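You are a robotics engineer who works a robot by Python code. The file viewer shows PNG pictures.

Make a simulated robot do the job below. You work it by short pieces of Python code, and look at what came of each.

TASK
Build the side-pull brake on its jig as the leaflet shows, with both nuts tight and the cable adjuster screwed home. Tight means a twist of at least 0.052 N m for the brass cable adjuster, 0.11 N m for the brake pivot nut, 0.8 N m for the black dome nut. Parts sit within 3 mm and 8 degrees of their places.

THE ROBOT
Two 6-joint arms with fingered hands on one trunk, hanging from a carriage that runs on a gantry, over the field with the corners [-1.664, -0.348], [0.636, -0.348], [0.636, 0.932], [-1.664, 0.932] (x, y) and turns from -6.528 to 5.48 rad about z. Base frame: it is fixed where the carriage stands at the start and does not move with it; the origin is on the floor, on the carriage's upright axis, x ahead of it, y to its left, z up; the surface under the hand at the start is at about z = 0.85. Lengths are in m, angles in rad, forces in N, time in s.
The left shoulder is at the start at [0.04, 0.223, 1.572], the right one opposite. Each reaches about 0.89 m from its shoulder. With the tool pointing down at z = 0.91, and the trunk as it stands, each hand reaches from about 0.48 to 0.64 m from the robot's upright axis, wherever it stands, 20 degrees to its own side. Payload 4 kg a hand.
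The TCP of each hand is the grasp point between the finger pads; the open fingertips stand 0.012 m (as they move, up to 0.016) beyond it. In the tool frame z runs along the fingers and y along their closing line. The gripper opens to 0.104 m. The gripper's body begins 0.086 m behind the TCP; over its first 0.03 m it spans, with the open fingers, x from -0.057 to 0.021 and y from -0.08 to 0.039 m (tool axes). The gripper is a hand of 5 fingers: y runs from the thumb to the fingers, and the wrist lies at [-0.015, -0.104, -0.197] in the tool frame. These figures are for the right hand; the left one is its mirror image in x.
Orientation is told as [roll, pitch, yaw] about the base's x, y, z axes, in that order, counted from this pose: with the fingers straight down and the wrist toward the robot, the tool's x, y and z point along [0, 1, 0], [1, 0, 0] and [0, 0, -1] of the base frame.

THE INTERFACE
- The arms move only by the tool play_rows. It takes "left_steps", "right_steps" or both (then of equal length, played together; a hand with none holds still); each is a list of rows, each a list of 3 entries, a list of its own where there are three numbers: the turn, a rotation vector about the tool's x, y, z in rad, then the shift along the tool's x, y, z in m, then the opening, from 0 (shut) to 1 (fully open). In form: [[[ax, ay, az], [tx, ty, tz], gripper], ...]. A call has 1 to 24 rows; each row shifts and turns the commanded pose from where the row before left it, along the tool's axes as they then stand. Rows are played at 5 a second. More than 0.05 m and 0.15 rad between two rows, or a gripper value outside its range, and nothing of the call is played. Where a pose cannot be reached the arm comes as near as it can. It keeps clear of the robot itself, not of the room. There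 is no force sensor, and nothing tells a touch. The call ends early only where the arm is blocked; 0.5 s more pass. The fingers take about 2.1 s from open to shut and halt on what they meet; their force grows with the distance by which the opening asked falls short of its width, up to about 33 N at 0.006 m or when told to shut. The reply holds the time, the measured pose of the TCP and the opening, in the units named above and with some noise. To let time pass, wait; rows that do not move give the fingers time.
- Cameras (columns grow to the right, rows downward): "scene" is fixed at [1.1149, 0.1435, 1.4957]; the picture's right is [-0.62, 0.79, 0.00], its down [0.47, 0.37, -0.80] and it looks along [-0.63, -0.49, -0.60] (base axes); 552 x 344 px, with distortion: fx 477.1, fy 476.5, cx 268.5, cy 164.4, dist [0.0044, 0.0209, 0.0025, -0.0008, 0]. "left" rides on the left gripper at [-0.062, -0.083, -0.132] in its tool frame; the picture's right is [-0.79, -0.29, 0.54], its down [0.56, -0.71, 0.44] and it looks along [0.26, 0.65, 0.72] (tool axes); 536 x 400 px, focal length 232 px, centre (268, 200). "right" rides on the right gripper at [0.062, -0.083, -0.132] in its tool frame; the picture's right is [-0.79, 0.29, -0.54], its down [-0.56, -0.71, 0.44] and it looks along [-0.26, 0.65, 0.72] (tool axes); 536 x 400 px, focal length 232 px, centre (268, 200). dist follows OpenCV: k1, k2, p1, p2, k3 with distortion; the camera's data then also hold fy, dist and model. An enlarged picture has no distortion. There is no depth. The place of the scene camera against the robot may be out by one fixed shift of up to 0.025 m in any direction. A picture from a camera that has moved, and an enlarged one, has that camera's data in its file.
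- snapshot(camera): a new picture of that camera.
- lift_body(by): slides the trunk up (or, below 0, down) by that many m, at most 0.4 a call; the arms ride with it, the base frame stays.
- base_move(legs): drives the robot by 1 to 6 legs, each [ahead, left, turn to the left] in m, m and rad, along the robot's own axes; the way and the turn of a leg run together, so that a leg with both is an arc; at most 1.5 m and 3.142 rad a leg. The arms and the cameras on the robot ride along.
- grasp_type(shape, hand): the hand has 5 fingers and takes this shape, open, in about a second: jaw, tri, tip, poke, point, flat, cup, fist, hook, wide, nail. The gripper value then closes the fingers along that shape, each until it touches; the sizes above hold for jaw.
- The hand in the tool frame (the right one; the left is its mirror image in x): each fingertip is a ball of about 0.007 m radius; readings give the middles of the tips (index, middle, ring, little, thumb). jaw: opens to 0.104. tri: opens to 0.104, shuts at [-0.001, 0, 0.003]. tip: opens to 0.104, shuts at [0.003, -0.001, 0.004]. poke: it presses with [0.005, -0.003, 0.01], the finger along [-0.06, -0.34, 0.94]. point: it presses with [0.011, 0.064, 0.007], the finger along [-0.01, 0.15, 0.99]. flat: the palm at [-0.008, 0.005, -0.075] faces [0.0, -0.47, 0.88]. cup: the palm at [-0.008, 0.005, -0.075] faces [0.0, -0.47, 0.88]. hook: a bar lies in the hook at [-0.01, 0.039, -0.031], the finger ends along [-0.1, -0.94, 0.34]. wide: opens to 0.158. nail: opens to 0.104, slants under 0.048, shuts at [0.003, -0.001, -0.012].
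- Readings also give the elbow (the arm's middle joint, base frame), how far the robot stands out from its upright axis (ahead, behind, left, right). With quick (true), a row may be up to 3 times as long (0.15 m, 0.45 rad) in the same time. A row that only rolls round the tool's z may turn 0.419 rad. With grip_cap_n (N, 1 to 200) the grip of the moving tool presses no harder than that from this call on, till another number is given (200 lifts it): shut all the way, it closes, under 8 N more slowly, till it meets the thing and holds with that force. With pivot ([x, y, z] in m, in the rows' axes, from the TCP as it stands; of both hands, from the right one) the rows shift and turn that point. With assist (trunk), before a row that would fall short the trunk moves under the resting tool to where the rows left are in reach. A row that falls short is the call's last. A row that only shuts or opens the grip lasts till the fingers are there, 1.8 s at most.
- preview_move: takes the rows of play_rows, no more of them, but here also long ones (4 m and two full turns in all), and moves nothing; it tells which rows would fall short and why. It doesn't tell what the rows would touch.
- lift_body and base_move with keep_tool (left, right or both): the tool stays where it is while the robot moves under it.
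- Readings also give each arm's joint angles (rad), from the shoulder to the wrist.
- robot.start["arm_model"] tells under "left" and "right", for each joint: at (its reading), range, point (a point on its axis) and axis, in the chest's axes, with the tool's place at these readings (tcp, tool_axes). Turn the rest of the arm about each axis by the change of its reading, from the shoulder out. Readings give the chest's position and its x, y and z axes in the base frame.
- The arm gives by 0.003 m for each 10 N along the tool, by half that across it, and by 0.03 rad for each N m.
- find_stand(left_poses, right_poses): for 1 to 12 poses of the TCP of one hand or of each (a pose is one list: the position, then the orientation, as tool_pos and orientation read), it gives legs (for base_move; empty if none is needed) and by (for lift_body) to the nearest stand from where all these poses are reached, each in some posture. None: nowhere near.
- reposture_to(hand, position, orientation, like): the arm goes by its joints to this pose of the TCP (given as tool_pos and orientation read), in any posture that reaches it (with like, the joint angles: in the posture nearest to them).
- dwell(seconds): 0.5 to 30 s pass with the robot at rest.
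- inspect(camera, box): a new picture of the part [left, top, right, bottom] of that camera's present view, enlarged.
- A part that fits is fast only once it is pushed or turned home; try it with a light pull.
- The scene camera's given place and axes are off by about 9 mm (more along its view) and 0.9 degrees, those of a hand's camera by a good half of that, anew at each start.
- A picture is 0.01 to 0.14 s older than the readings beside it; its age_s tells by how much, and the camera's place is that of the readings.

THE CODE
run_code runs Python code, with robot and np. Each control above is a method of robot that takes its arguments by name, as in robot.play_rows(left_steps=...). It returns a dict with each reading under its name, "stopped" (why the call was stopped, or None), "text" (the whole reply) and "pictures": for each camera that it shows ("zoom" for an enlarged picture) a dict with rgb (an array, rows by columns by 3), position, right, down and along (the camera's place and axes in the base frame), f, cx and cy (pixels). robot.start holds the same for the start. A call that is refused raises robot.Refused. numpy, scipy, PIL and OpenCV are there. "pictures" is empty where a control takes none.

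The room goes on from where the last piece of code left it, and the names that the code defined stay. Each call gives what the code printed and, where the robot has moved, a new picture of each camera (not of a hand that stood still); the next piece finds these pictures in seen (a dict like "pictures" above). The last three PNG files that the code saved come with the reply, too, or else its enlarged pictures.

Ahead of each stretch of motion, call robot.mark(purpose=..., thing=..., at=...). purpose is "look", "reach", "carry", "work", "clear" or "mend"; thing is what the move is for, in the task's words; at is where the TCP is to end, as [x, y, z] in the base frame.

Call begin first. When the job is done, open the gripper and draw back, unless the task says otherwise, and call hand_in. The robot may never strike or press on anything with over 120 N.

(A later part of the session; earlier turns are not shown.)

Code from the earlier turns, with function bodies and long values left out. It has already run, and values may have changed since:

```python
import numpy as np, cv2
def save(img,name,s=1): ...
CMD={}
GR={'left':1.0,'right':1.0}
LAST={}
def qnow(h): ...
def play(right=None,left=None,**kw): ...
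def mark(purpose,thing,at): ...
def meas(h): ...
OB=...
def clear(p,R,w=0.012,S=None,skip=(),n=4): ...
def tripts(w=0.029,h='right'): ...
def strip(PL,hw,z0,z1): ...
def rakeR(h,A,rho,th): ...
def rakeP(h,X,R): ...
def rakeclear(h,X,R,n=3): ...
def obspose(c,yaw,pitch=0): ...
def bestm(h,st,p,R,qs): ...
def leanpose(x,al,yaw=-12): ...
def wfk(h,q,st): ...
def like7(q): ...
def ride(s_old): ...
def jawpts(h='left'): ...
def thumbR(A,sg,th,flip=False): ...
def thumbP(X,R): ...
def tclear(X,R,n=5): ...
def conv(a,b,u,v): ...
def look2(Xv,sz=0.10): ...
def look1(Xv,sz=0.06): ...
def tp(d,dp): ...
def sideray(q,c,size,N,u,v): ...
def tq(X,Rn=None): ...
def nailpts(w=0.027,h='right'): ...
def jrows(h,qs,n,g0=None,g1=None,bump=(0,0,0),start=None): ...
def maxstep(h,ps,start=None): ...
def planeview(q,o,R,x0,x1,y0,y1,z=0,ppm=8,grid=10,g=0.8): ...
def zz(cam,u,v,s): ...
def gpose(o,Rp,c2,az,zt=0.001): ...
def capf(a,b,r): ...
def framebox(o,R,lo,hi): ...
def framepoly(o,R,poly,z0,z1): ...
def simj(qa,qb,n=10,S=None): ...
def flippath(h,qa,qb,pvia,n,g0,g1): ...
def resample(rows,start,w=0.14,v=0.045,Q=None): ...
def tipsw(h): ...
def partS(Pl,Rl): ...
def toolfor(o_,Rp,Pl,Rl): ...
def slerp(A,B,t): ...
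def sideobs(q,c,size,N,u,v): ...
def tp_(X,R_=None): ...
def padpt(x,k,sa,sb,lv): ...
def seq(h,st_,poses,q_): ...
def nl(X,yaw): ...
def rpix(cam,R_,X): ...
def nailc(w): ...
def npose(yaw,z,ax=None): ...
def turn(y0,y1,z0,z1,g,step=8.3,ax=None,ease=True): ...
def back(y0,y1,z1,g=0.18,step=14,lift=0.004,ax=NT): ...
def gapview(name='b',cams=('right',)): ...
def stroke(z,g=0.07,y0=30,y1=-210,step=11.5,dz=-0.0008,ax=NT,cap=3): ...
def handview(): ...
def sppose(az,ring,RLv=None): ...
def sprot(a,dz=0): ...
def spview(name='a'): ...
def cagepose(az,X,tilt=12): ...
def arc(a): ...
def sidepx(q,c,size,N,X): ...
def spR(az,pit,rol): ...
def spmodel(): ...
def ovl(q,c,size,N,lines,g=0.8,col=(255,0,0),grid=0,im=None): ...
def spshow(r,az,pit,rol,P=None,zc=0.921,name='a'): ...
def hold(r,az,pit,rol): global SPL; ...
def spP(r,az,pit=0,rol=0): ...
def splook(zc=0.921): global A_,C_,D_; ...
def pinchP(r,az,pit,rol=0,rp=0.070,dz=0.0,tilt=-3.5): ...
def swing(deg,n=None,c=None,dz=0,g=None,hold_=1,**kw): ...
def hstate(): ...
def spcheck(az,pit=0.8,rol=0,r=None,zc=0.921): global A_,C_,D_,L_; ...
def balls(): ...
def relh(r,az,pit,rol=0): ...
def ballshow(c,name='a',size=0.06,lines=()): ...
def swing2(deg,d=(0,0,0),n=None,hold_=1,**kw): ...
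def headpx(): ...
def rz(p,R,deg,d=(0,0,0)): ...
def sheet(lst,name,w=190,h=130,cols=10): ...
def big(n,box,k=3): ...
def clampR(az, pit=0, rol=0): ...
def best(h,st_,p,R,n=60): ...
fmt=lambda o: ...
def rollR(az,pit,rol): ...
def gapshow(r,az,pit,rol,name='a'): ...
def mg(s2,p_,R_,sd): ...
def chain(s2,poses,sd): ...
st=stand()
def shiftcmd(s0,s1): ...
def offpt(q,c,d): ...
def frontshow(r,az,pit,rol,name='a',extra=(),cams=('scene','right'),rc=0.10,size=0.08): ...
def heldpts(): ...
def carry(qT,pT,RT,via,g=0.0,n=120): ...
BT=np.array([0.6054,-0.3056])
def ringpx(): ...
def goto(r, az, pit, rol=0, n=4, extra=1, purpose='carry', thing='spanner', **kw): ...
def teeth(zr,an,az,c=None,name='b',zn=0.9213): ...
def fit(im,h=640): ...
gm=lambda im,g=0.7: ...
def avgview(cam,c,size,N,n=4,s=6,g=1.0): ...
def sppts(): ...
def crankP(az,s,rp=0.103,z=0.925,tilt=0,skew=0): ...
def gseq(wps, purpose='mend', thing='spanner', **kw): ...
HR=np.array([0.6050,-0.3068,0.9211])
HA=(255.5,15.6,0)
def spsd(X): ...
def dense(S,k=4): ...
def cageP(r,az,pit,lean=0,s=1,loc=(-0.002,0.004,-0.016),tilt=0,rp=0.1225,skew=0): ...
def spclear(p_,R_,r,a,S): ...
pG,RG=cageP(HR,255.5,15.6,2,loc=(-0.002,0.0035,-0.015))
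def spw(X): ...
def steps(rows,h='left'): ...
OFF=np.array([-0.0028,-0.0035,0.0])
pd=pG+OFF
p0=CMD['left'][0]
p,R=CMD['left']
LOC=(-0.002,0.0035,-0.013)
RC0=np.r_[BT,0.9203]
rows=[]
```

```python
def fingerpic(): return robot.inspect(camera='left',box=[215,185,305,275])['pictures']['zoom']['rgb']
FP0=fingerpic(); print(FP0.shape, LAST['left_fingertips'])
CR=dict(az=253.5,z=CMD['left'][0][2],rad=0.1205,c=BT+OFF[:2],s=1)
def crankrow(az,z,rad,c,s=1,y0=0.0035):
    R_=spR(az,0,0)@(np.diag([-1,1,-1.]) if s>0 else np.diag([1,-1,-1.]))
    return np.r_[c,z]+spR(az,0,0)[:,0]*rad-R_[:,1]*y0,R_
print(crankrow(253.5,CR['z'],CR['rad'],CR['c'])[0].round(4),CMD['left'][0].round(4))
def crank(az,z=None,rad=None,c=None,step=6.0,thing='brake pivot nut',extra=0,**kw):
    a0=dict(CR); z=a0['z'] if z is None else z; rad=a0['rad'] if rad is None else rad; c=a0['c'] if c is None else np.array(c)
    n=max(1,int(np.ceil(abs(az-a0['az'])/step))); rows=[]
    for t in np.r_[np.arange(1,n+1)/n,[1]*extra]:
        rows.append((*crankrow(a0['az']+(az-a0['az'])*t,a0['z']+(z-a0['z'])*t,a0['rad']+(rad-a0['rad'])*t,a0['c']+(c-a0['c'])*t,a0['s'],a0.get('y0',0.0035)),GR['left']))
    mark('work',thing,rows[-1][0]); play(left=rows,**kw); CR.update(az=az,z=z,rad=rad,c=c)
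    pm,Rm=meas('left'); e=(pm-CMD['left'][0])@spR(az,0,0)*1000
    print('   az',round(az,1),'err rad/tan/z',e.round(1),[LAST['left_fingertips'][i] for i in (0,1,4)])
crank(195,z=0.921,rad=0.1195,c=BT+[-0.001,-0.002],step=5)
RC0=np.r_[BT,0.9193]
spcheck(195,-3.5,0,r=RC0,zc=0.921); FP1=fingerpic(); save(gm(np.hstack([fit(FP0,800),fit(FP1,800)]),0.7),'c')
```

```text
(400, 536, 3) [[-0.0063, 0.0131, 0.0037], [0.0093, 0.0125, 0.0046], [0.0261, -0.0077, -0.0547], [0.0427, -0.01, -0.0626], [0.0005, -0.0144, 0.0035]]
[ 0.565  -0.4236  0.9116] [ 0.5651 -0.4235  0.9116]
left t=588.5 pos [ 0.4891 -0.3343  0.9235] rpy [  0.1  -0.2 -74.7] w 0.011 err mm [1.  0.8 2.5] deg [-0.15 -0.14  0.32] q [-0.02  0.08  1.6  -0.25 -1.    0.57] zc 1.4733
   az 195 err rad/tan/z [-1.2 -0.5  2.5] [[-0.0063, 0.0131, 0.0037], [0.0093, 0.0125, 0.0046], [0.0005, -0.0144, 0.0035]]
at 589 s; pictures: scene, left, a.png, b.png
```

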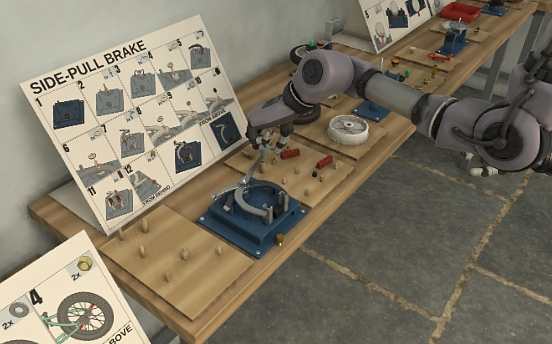

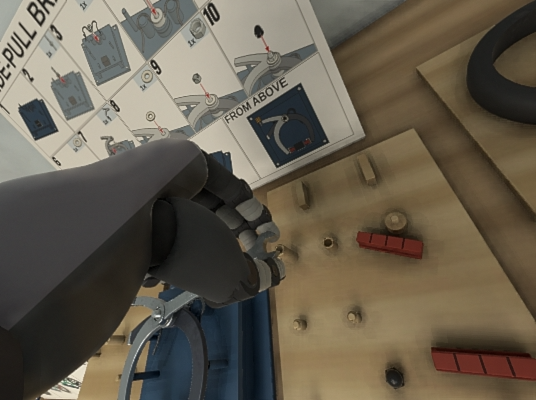

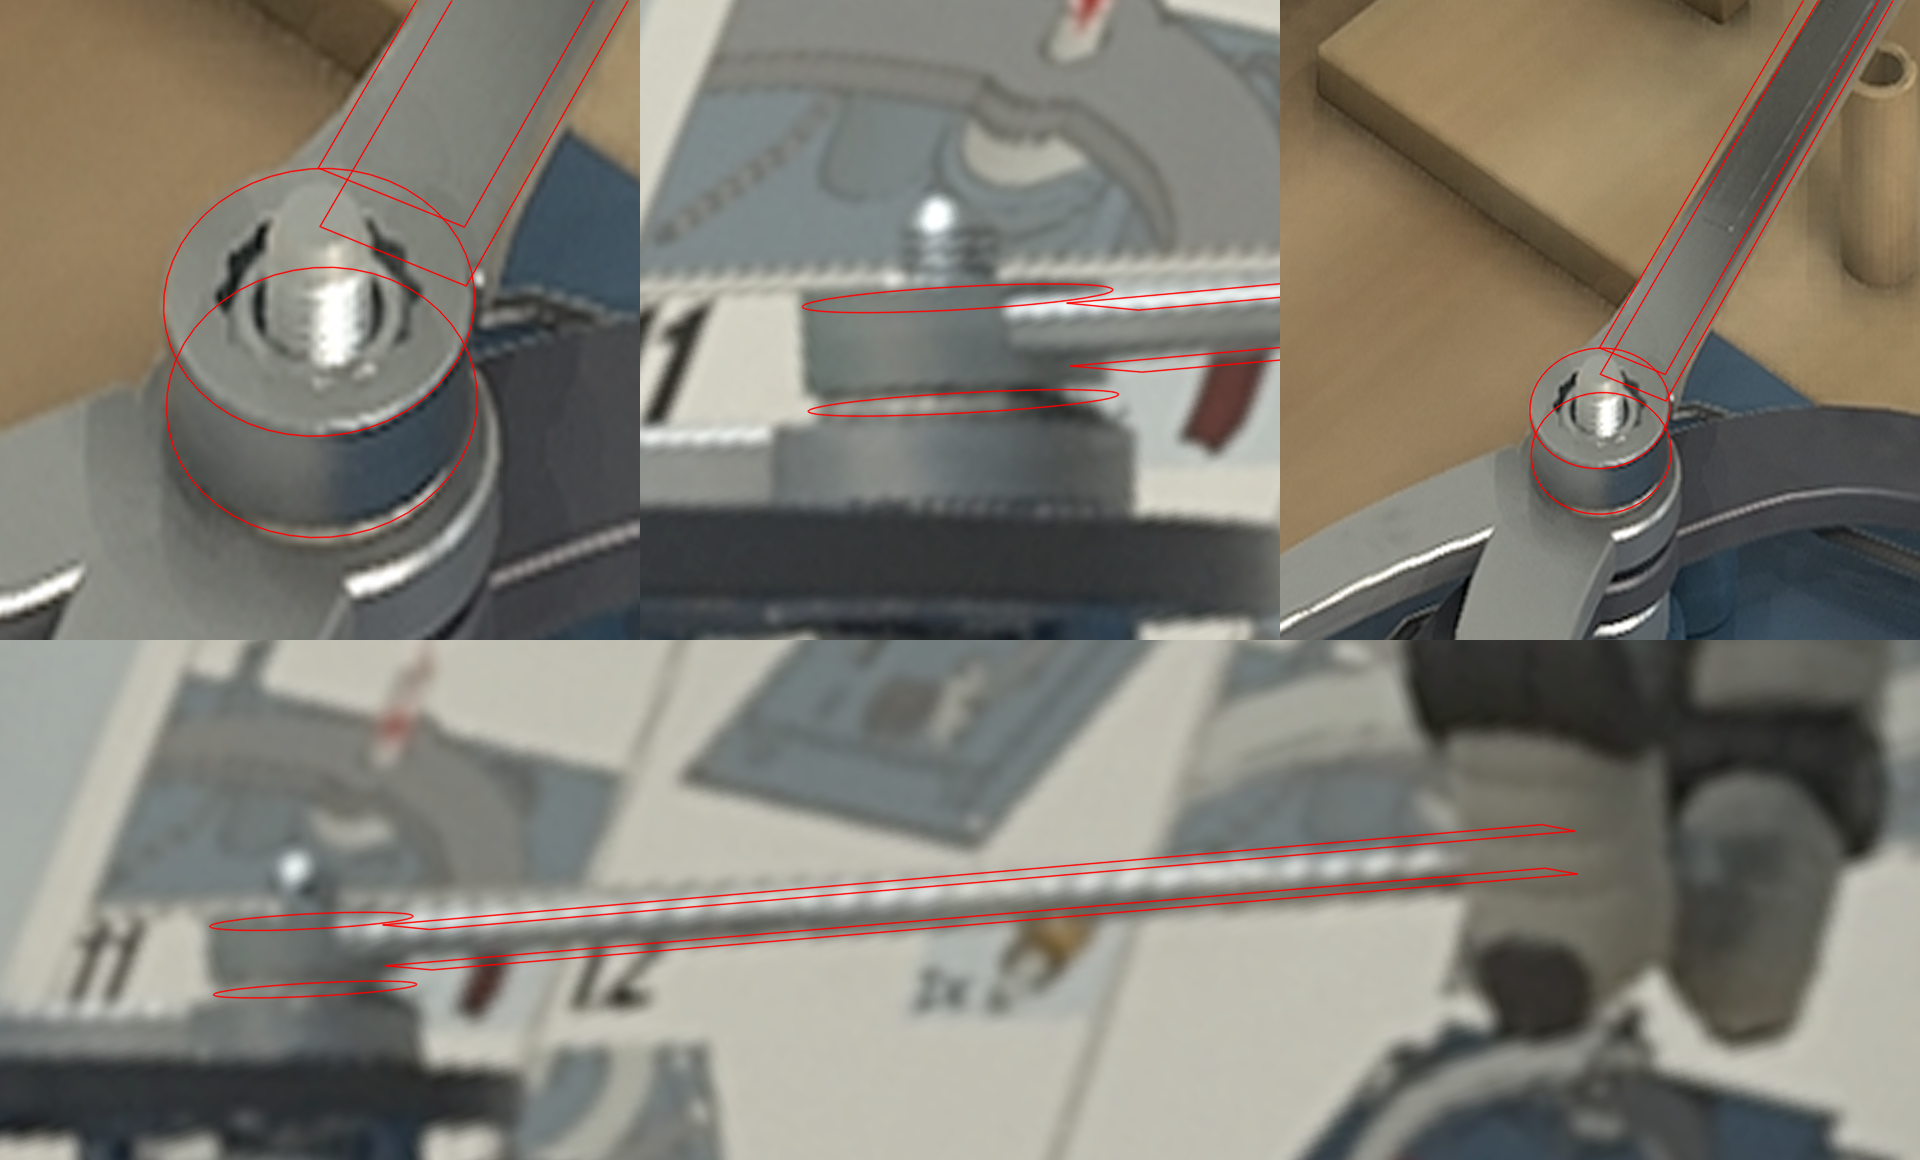

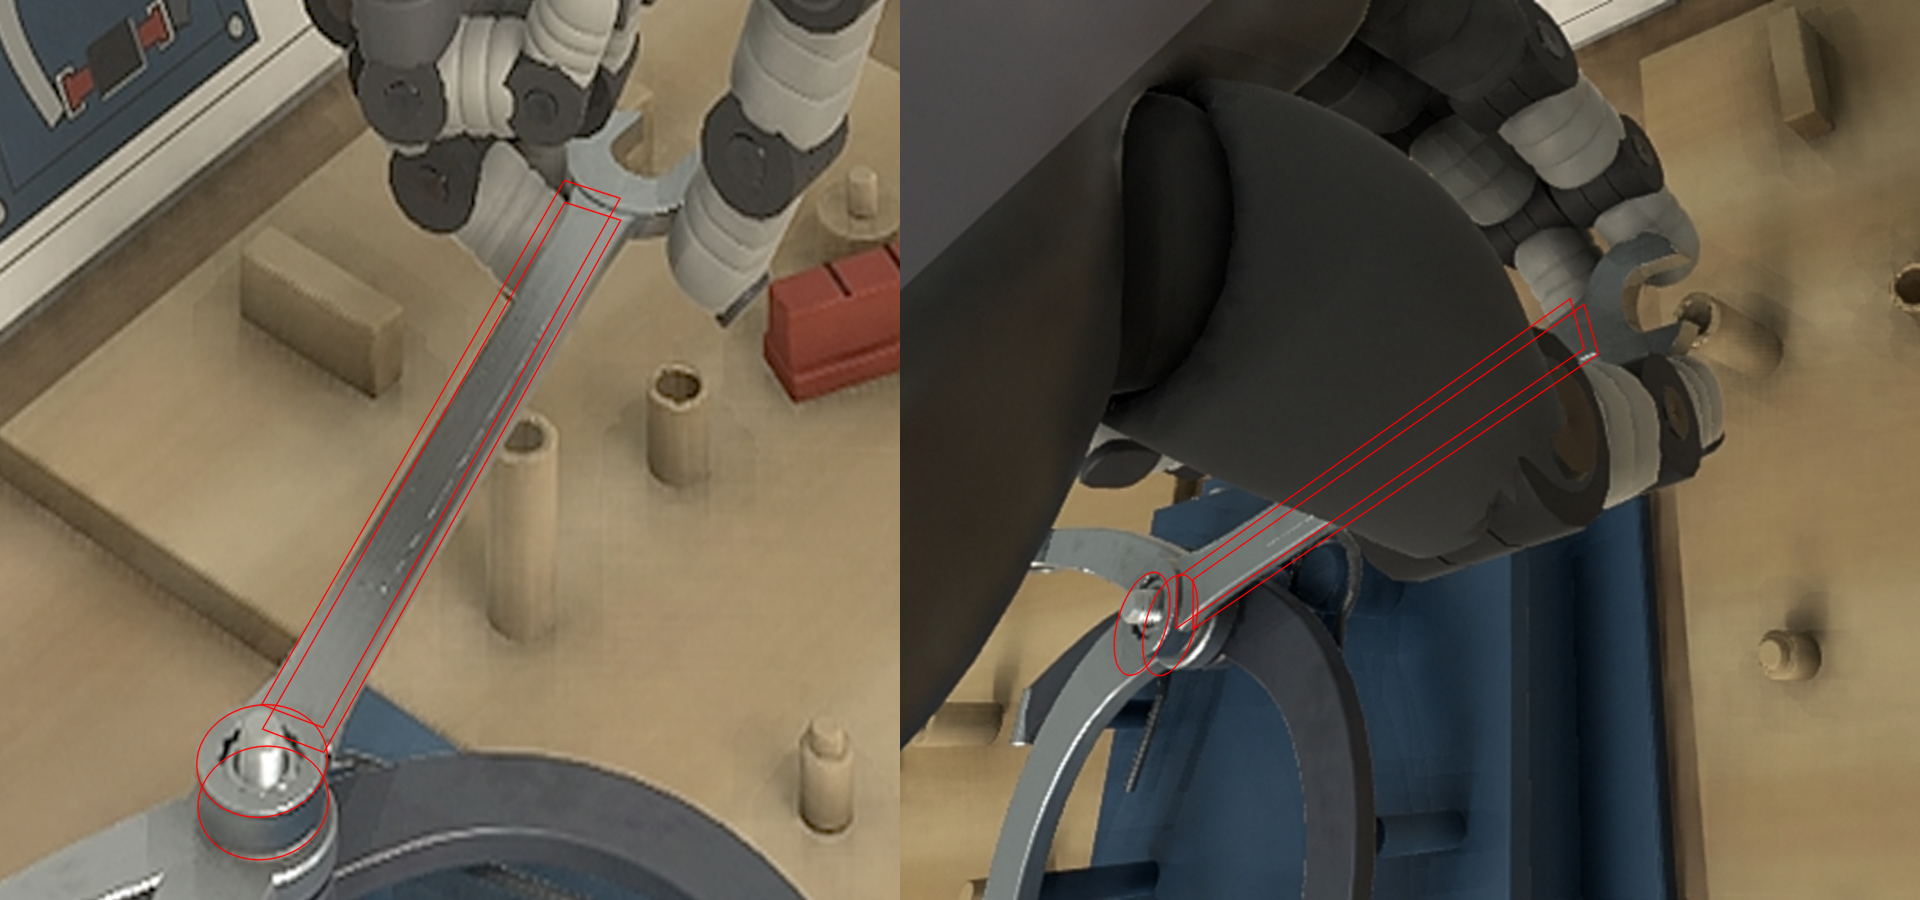

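```python
def gradn(im):
    g_=cv2.GaussianBlur(np.log(im.astype(np.float32).mean(2)+8),(0,0),1.2); return np.hypot(cv2.Sobel(g_,cv2.CV_32F,1,0),cv2.Sobel(g_,cv2.CV_32F,0,1))
def shift(A,B,box,m=40):
    x0,y0,x1,y1=box; T=gradn(A)[y0:y1,x0:x1]; S=gradn(B)[max(0,y0-m):y1+m,x0-m:x1+m]
    M=cv2.matchTemplate(S,T,cv2.TM_CCOEFF_NORMED); j,i=np.unravel_index(M.argmax(),M.shape)
    f=lambda a,b,c:0.5*(a-c)/(a-2*b+c) if a-2*b+c!=0 else 0
    di=f(*M[j,i-1:i+2]) if 0<i<M.shape[1]-1 else 0; dj=f(*M[j-1:j+2,i]) if 0<j<M.shape[0]-1 else 0
    return round(float(i+di-m),1),round(float(j+dj-(y0-max(0,y0-m))),1),round(float(M.max()),2)
IB=(215,110,300,185); MB=(150,170,215,225)
def fdef():
    global FP1
    FP1=fingerpic(); a=shift(FP0,FP1,IB); b=shift(FP0,FP1,MB); print('   finger px',a,b); return a,b
print(shift(FP0,FP1,IB),shift(FP0,FP1,MB))
for az,z in ((170,0.923),(150,0.9245),(135,0.9258)):
    crank(az,z=z,step=5); a,b=fdef()
    if max(np.hypot(*a[:2]),np.hypot(*b[:2]))>5 or abs(LAST['left_fingertips'][0][1]-0.0131)>0.0009: break
spcheck(CR['az'],-5.3,0,r=RC0,zc=0.921)
im=gm(np.hstack([FP0,FP1]),0.7).copy(); cv2.rectangle(im,IB[:2],IB[2:],(255,0,0)); cv2.rectangle(im,MB[:2],MB[2:],(255,0,0)); save(im,'c')
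```

```text
(0.7, 1.1, 0.91) (0.3, 1.1, 0.87)
left t=590.4 pos [ 0.4874 -0.2829  0.9247] rpy [   0.1   -0.1 -100. ] w 0.0109 err mm [0.1 0.5 1.7] deg [-0.12 -0.05  0.01] q [-0.19  0.21  1.81  0.15 -0.96  0.09] zc 1.4733
   az 170 err rad/tan/z [ 0.  -0.4  1.7] [[-0.007, 0.0138, 0.0043], [0.0093, 0.0125, 0.0046], [-0.0001, -0.0142, 0.0026]]
   finger px (0.8, 2.7, 0.95) (0.3, 1.3, 0.9)
left t=592.4 pos [ 0.5039 -0.2431  0.9267] rpy [   0.2   -0.  -120. ] w 0.0107 err mm [1.2 1.7 2.2] deg [-0.14 -0.19 -0.01] q [-0.32  0.4   1.91  0.52 -0.93 -0.24] zc 1.4733
   az 150 err rad/tan/z [-0.2 -2.1  2.2] [[-0.0071, 0.0122, 0.004], [0.0093, 0.0125, 0.0046], [0.0, -0.0129, 0.0028]]
   finger px (0.7, 2.7, 0.93) (0.4, 1.4, 0.87)
left t=593.5 pos [ 0.5225 -0.2195  0.928 ] rpy [   0.1   -0.4 -134.9] w 0.0107 err mm [0.2 1.1 2.2] deg [-0.39  0.2   0.09] q [-0.38  0.58  1.92  0.84 -0.9  -0.51] zc 1.4733
   az 135 err rad/tan/z [ 0.7 -0.9  2.2] [[-0.0071, 0.0122, 0.004], [0.0093, 0.0125, 0.0046], [0.0, -0.0129, 0.0028]]
   finger px (0.7, 2.7, 0.91) (0.3, 1.3, 0.88)
at 593 s; pictures: scene, left, a.png, b.png, c.png
```

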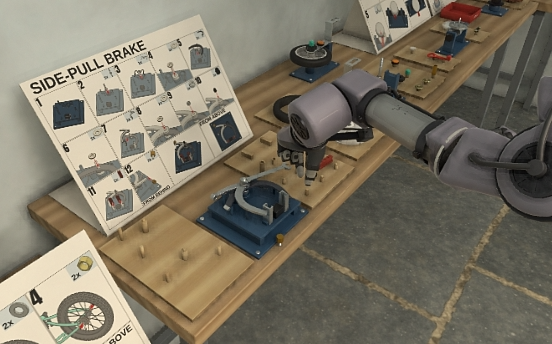

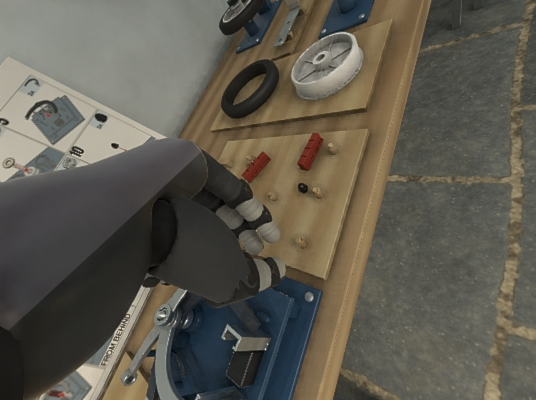

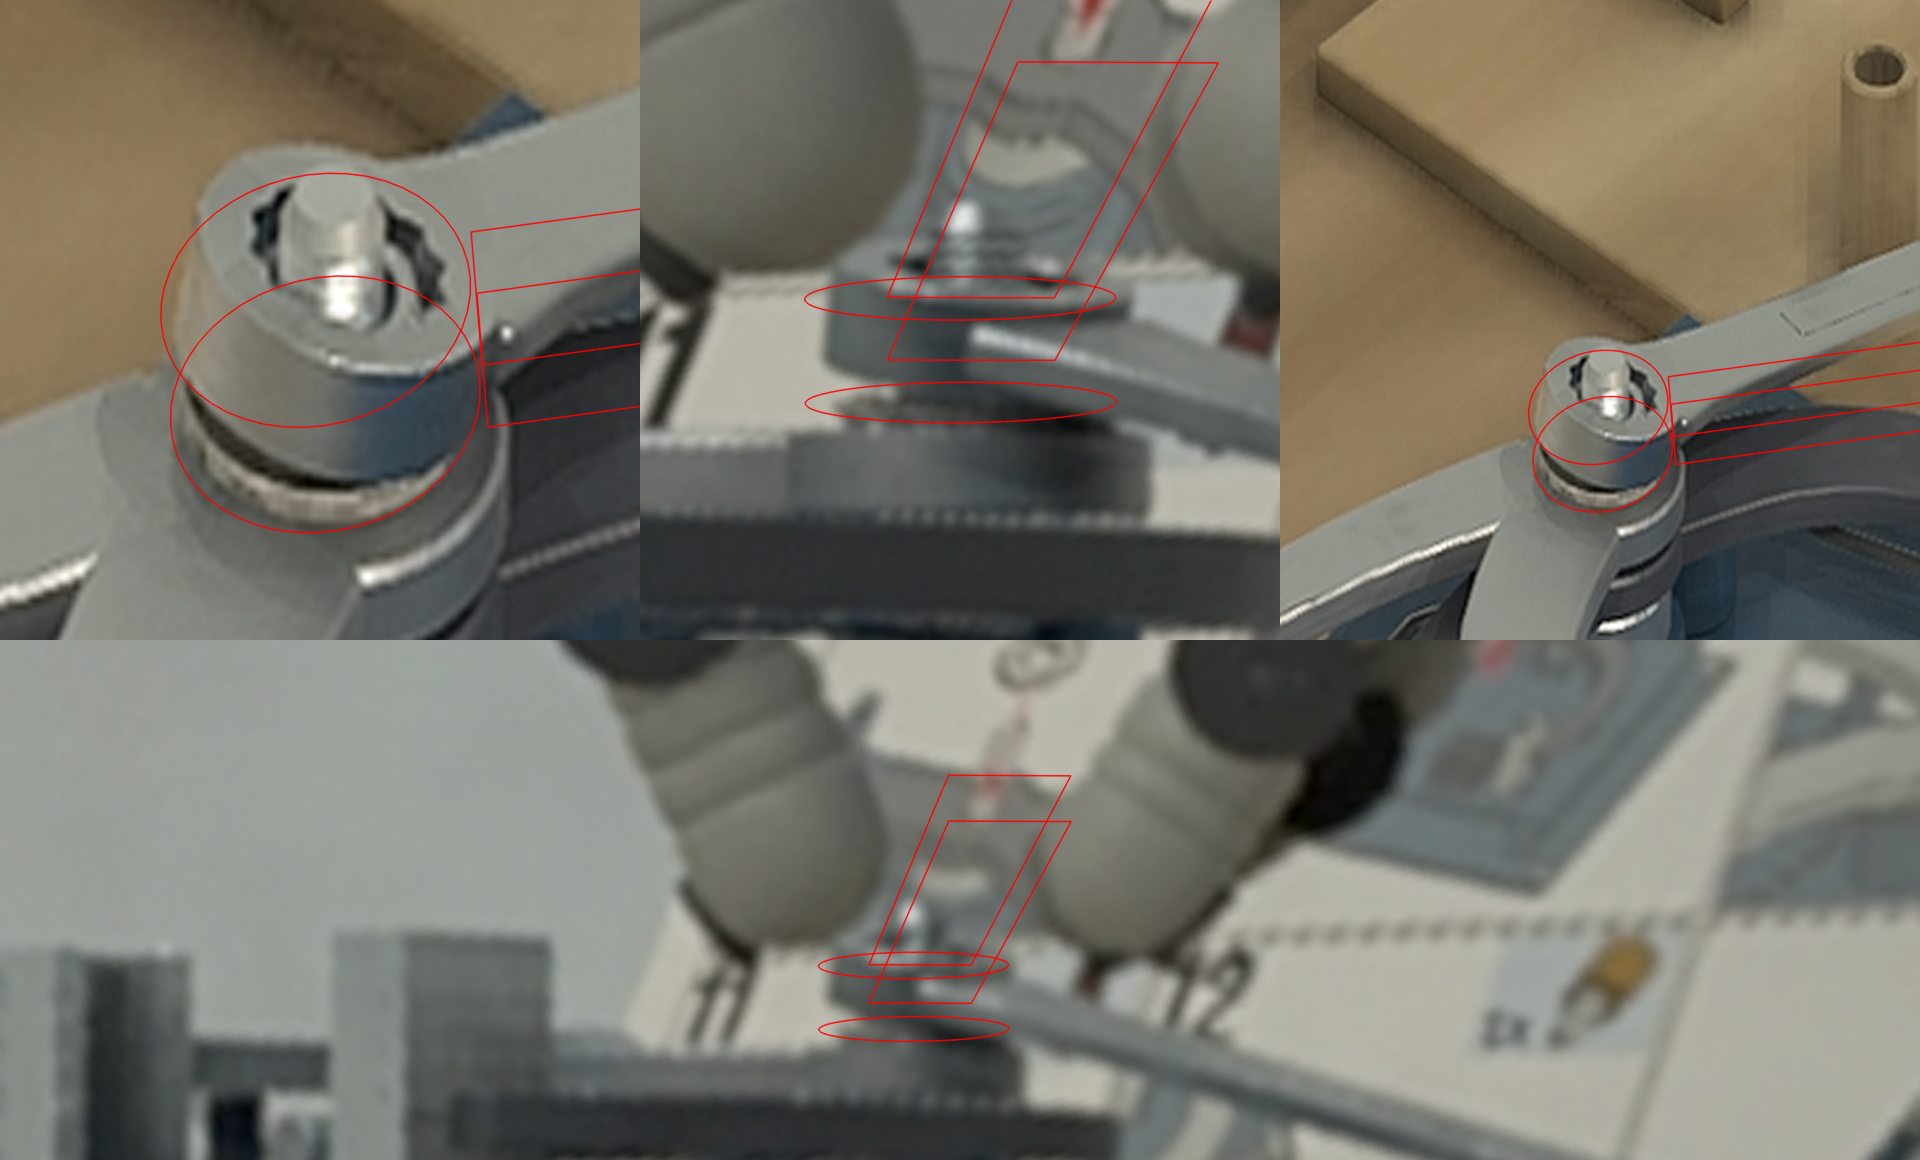

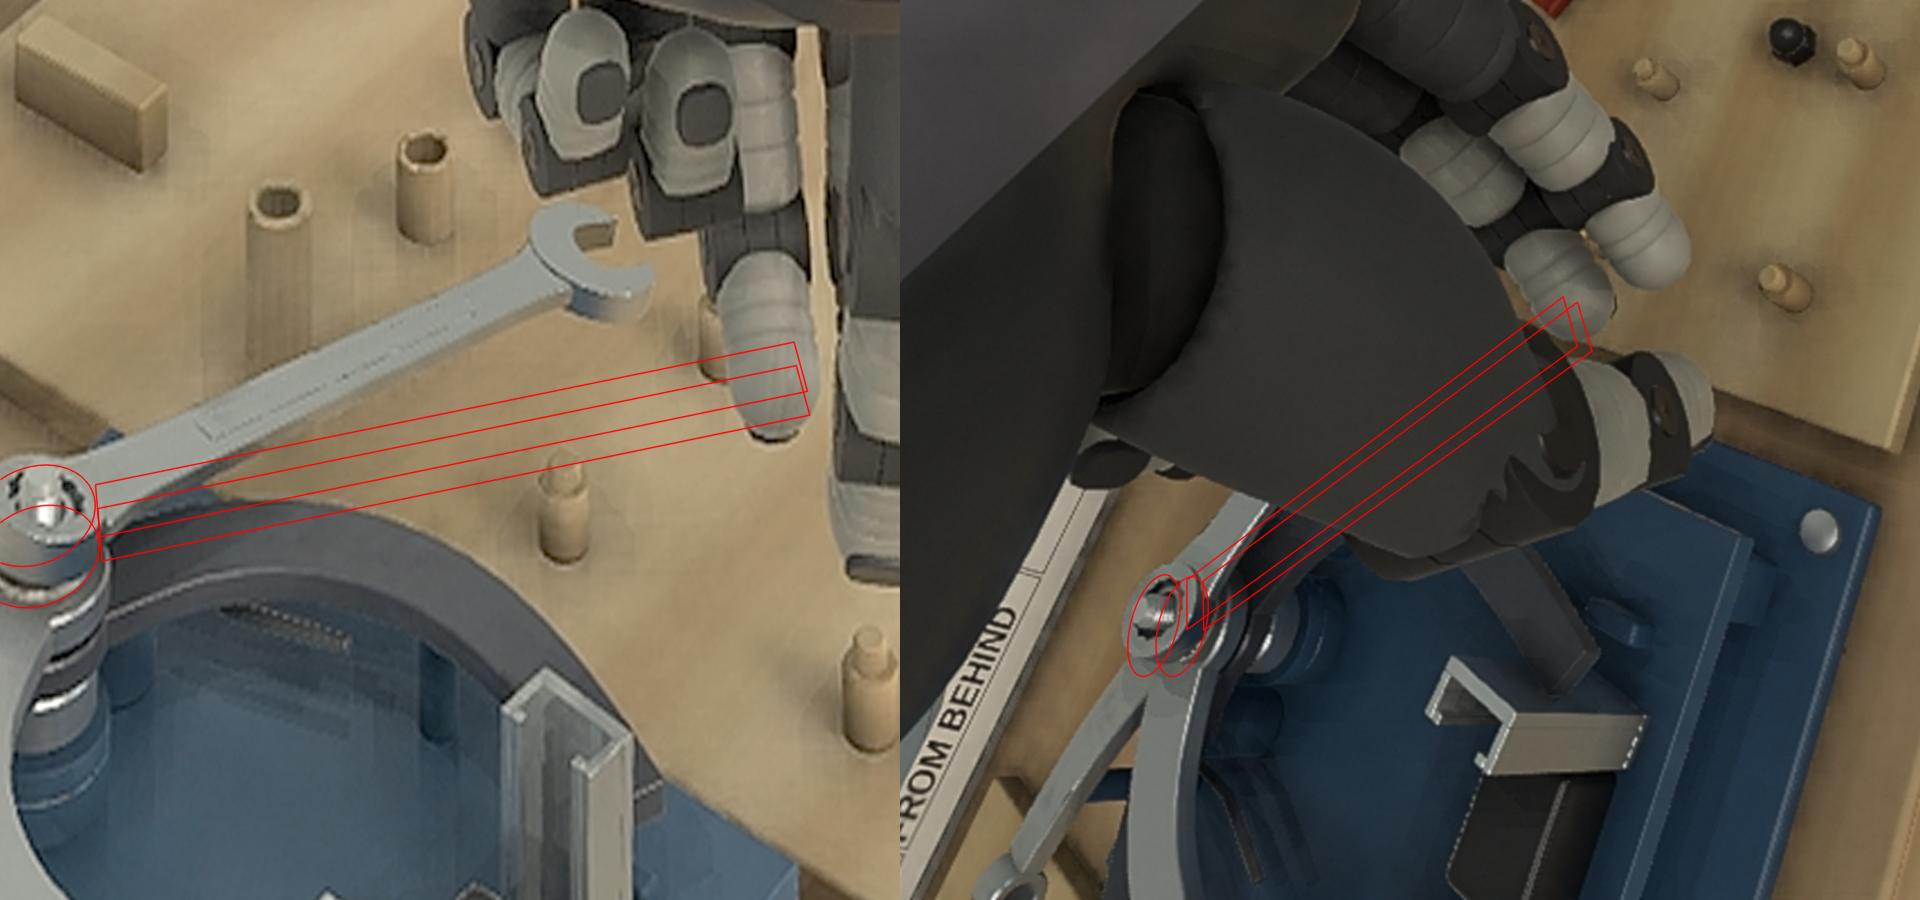

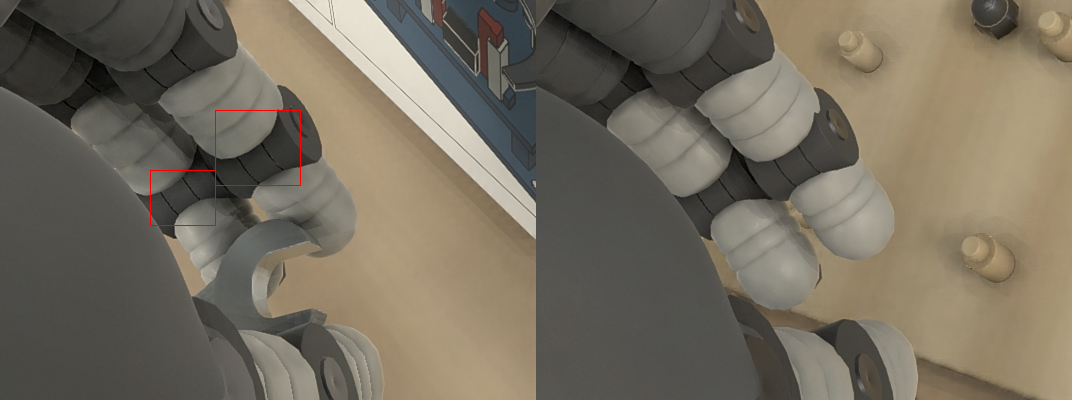

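```python
HR=np.array([0.6050,-0.3054,0.9212]); HA=(170,14,0)
spcheck(*HA,r=HR,zc=0.921); frontshow(HR,*HA,name='c')
```

```text
at 593 s; pictures: a.png, b.png, c.png
```

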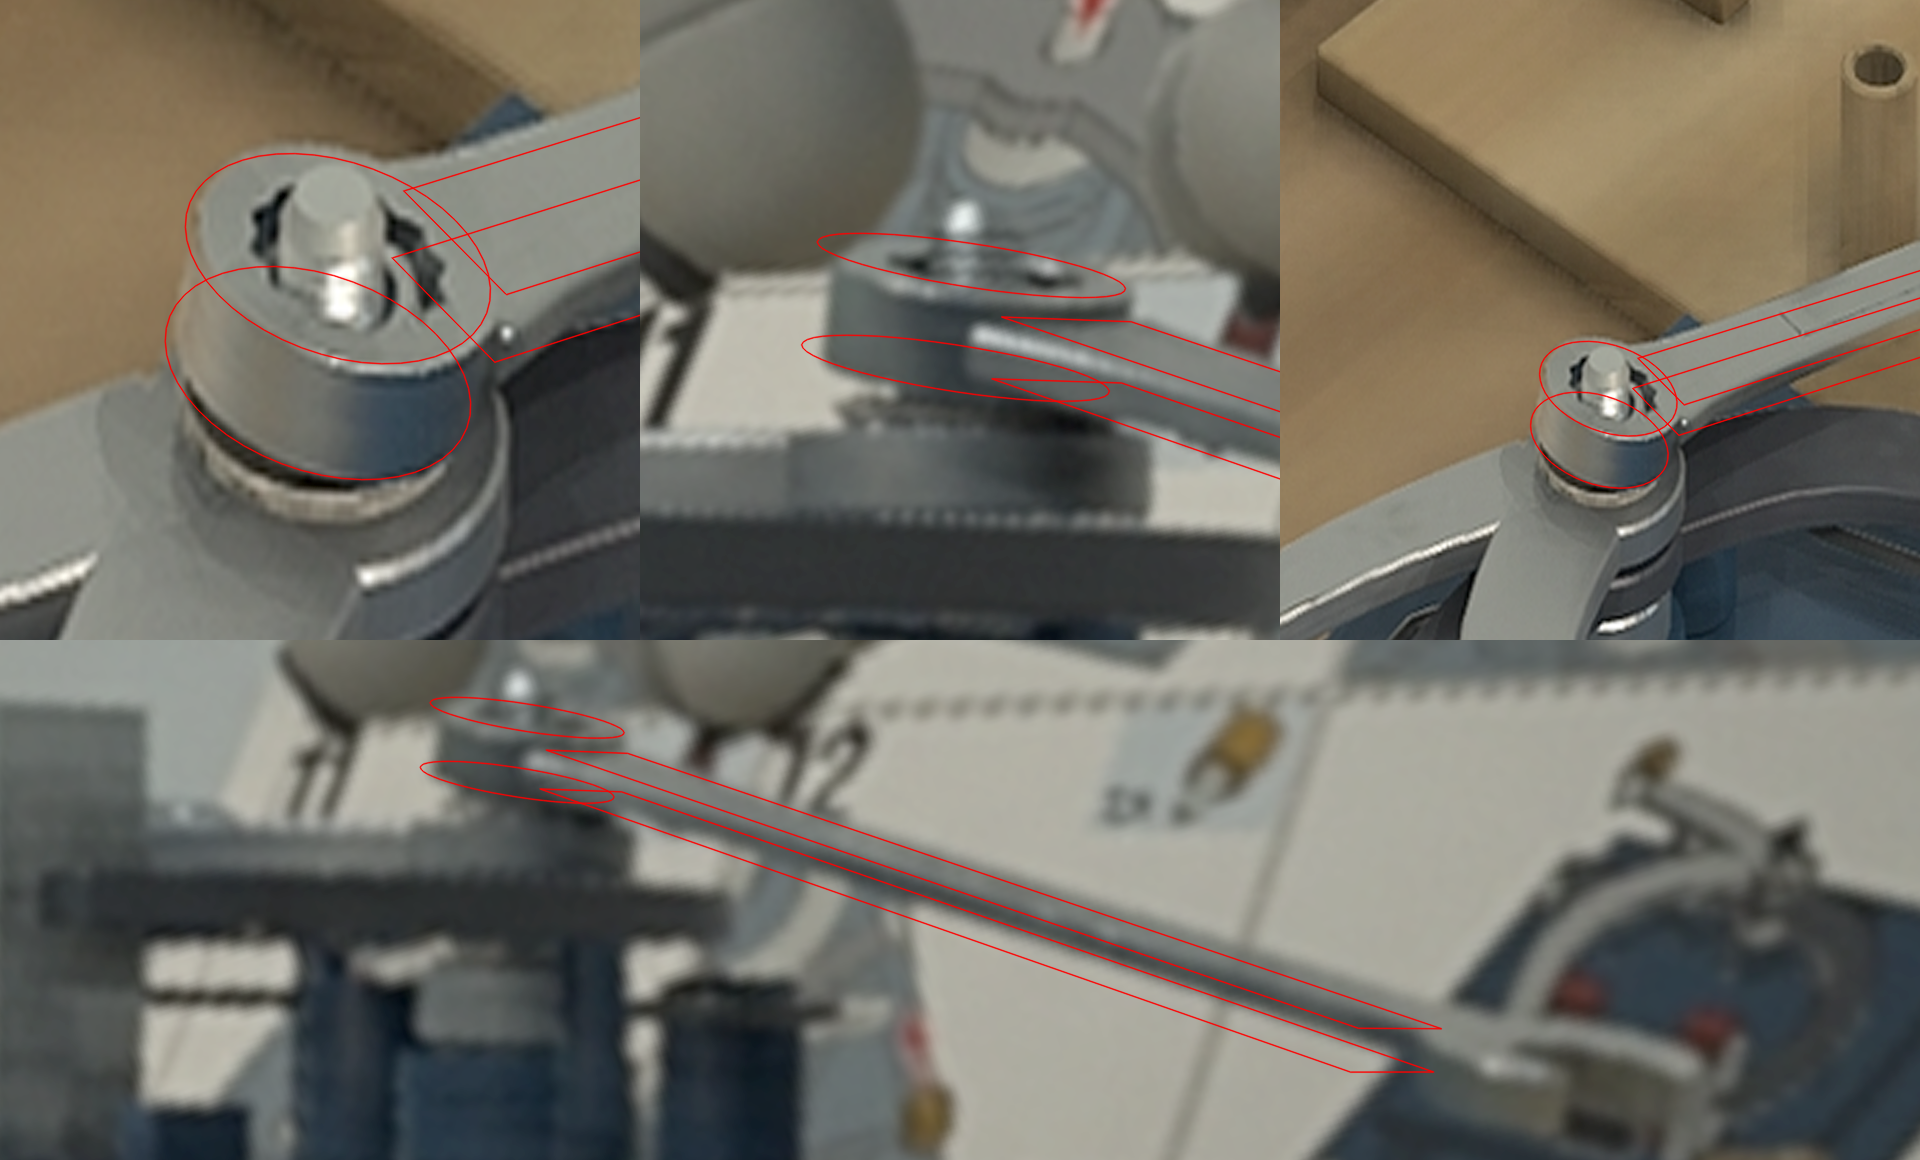

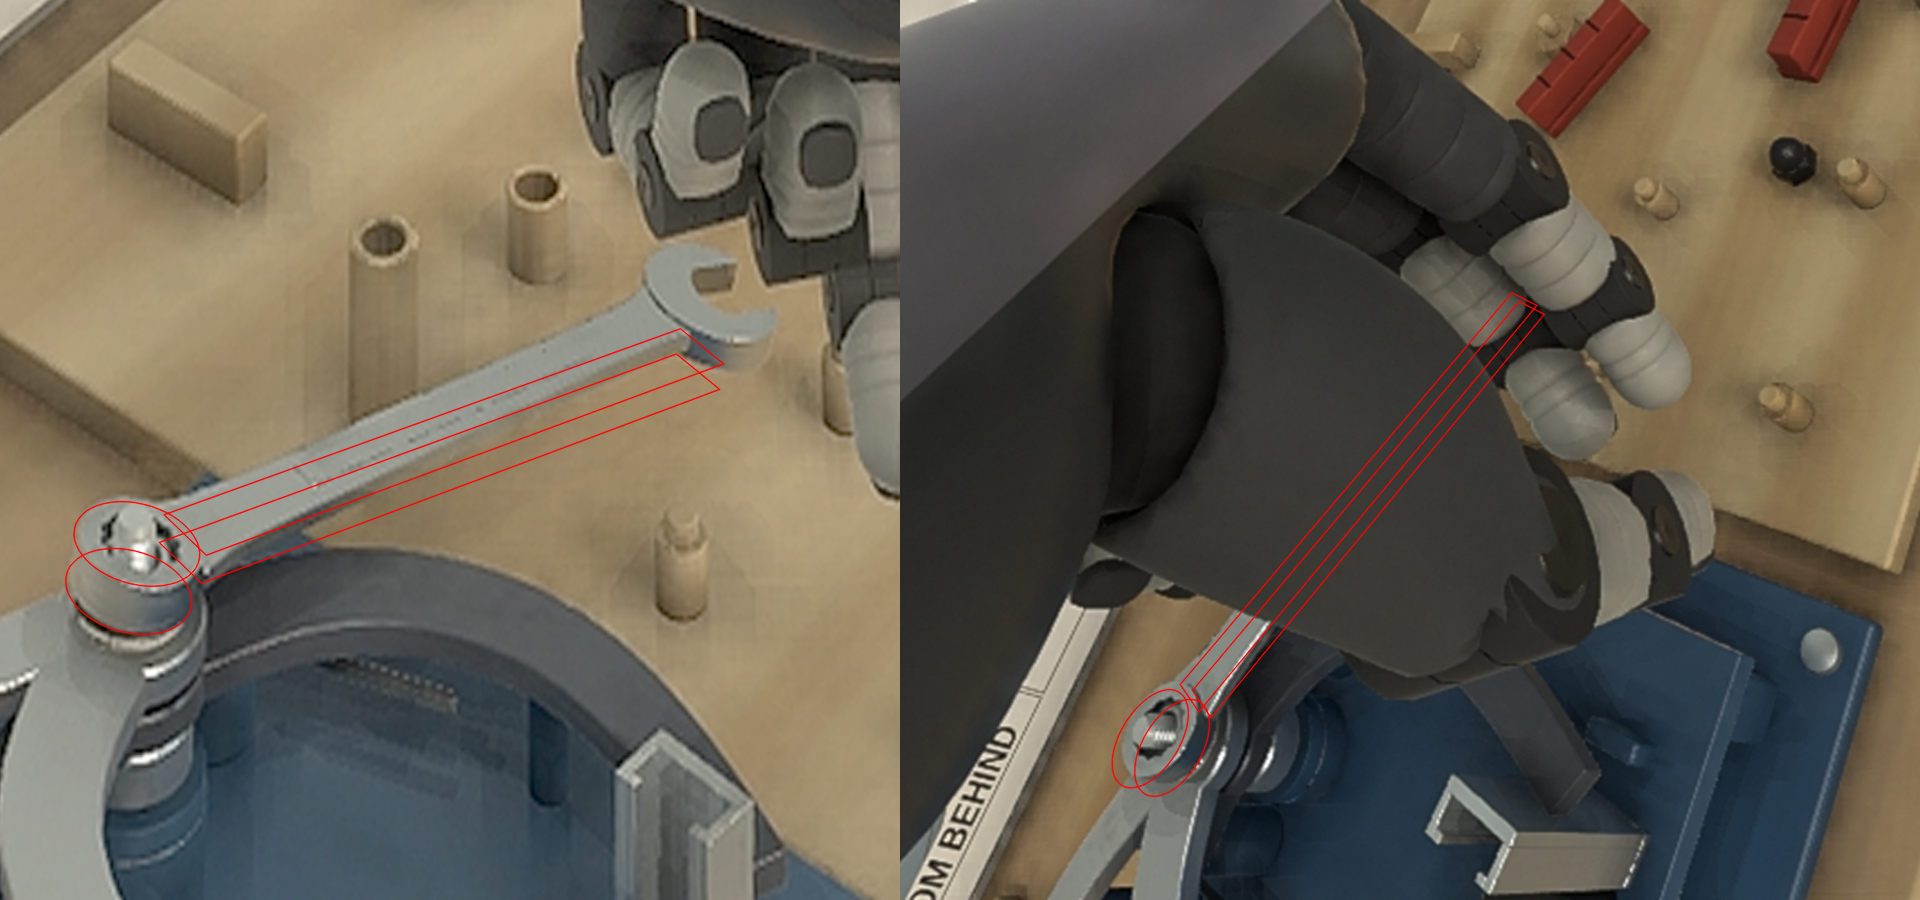

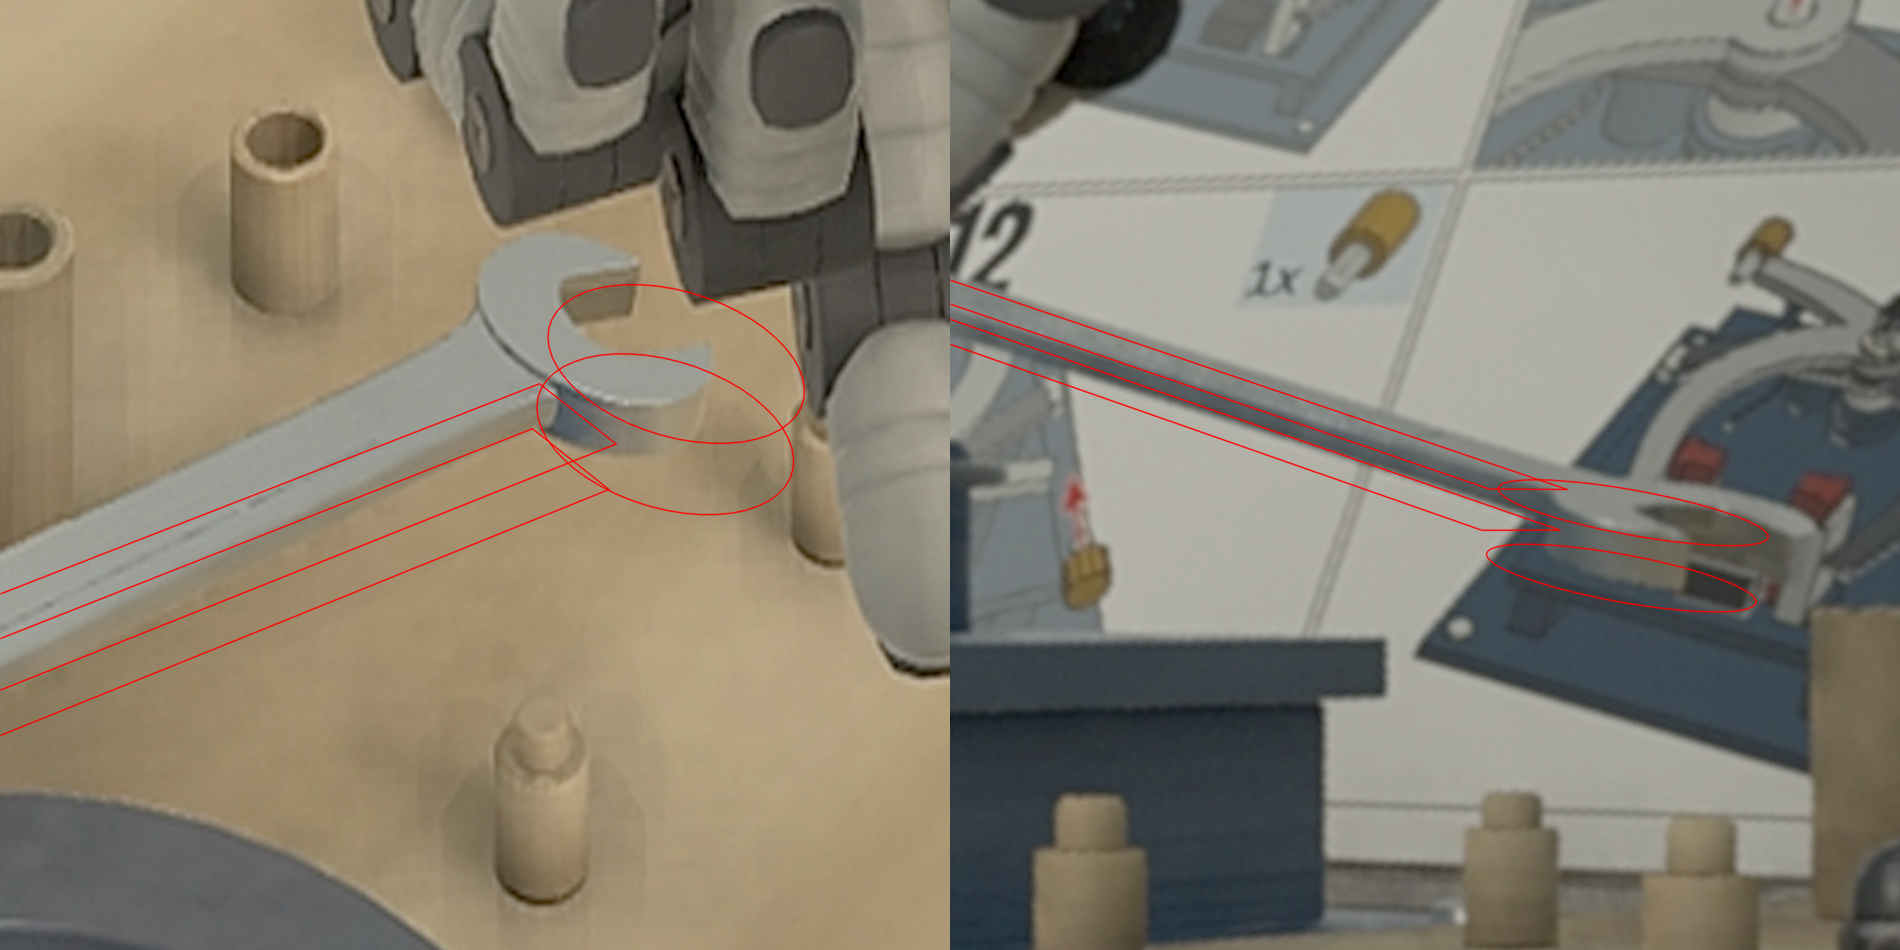

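```python
HR=np.array([0.6045,-0.3057,0.9207]); HA=(173.8,13.7,0)
frontshow(HR,*HA,name='c')
OB['spanner']=spw
for w in (0.034,0.028,0.004):
  for dz in (-0.015,-0.013):
    p_,R_=cageP(HR,HA[0],HA[1],2,loc=(-0.003,0.0035,dz)); print(w,dz,p_.round(4),round(mg(st,p_,R_,qnow('left'))[0],2),clear(p_,R_,S=tripts(w,'left'),n=4))
```

```text
0.034 -0.015 [ 0.4901 -0.2897  0.8768] 0.31 [(6.5, 'spanner', 46), (8.4, 'boards', 0), (10.7, 'tube2', 16), (12.7, 'peg4', 26)]
0.034 -0.013 [ 0.49   -0.2897  0.8788] 0.32 [(7.9, 'spanner', 1), (10.4, 'boards', 0), (11.0, 'tube2', 16), (13.0, 'peg4', 26)]
0.028 -0.015 [ 0.4901 -0.2897  0.8768] 0.31 [(6.5, 'spanner', 2), (8.4, 'boards', 0), (10.0, 'peg4', 26), (12.5, 'tube2', 18)]
0.028 -0.013 [ 0.49   -0.2897  0.8788] 0.32 [(5.8, 'spanner', 1), (10.3, 'peg4', 26), (10.4, 'boards', 0), (13.3, 'tube2', 16)]
0.004 -0.015 [ 0.4901 -0.2897  0.8768] 0.31 [(-1.9, 'spanner', 3), (0.8, 'peg4', 26), (8.5, 'boards', 0), (15.8, 'table', 0)]
0.004 -0.013 [ 0.49   -0.2897  0.8788] 0.32 [(-2.9, 'spanner', 2), (1.5, 'peg4', 26), (10.5, 'boards', 0), (17.8, 'table', 0)]
at 593 s; pictures: c.png
```

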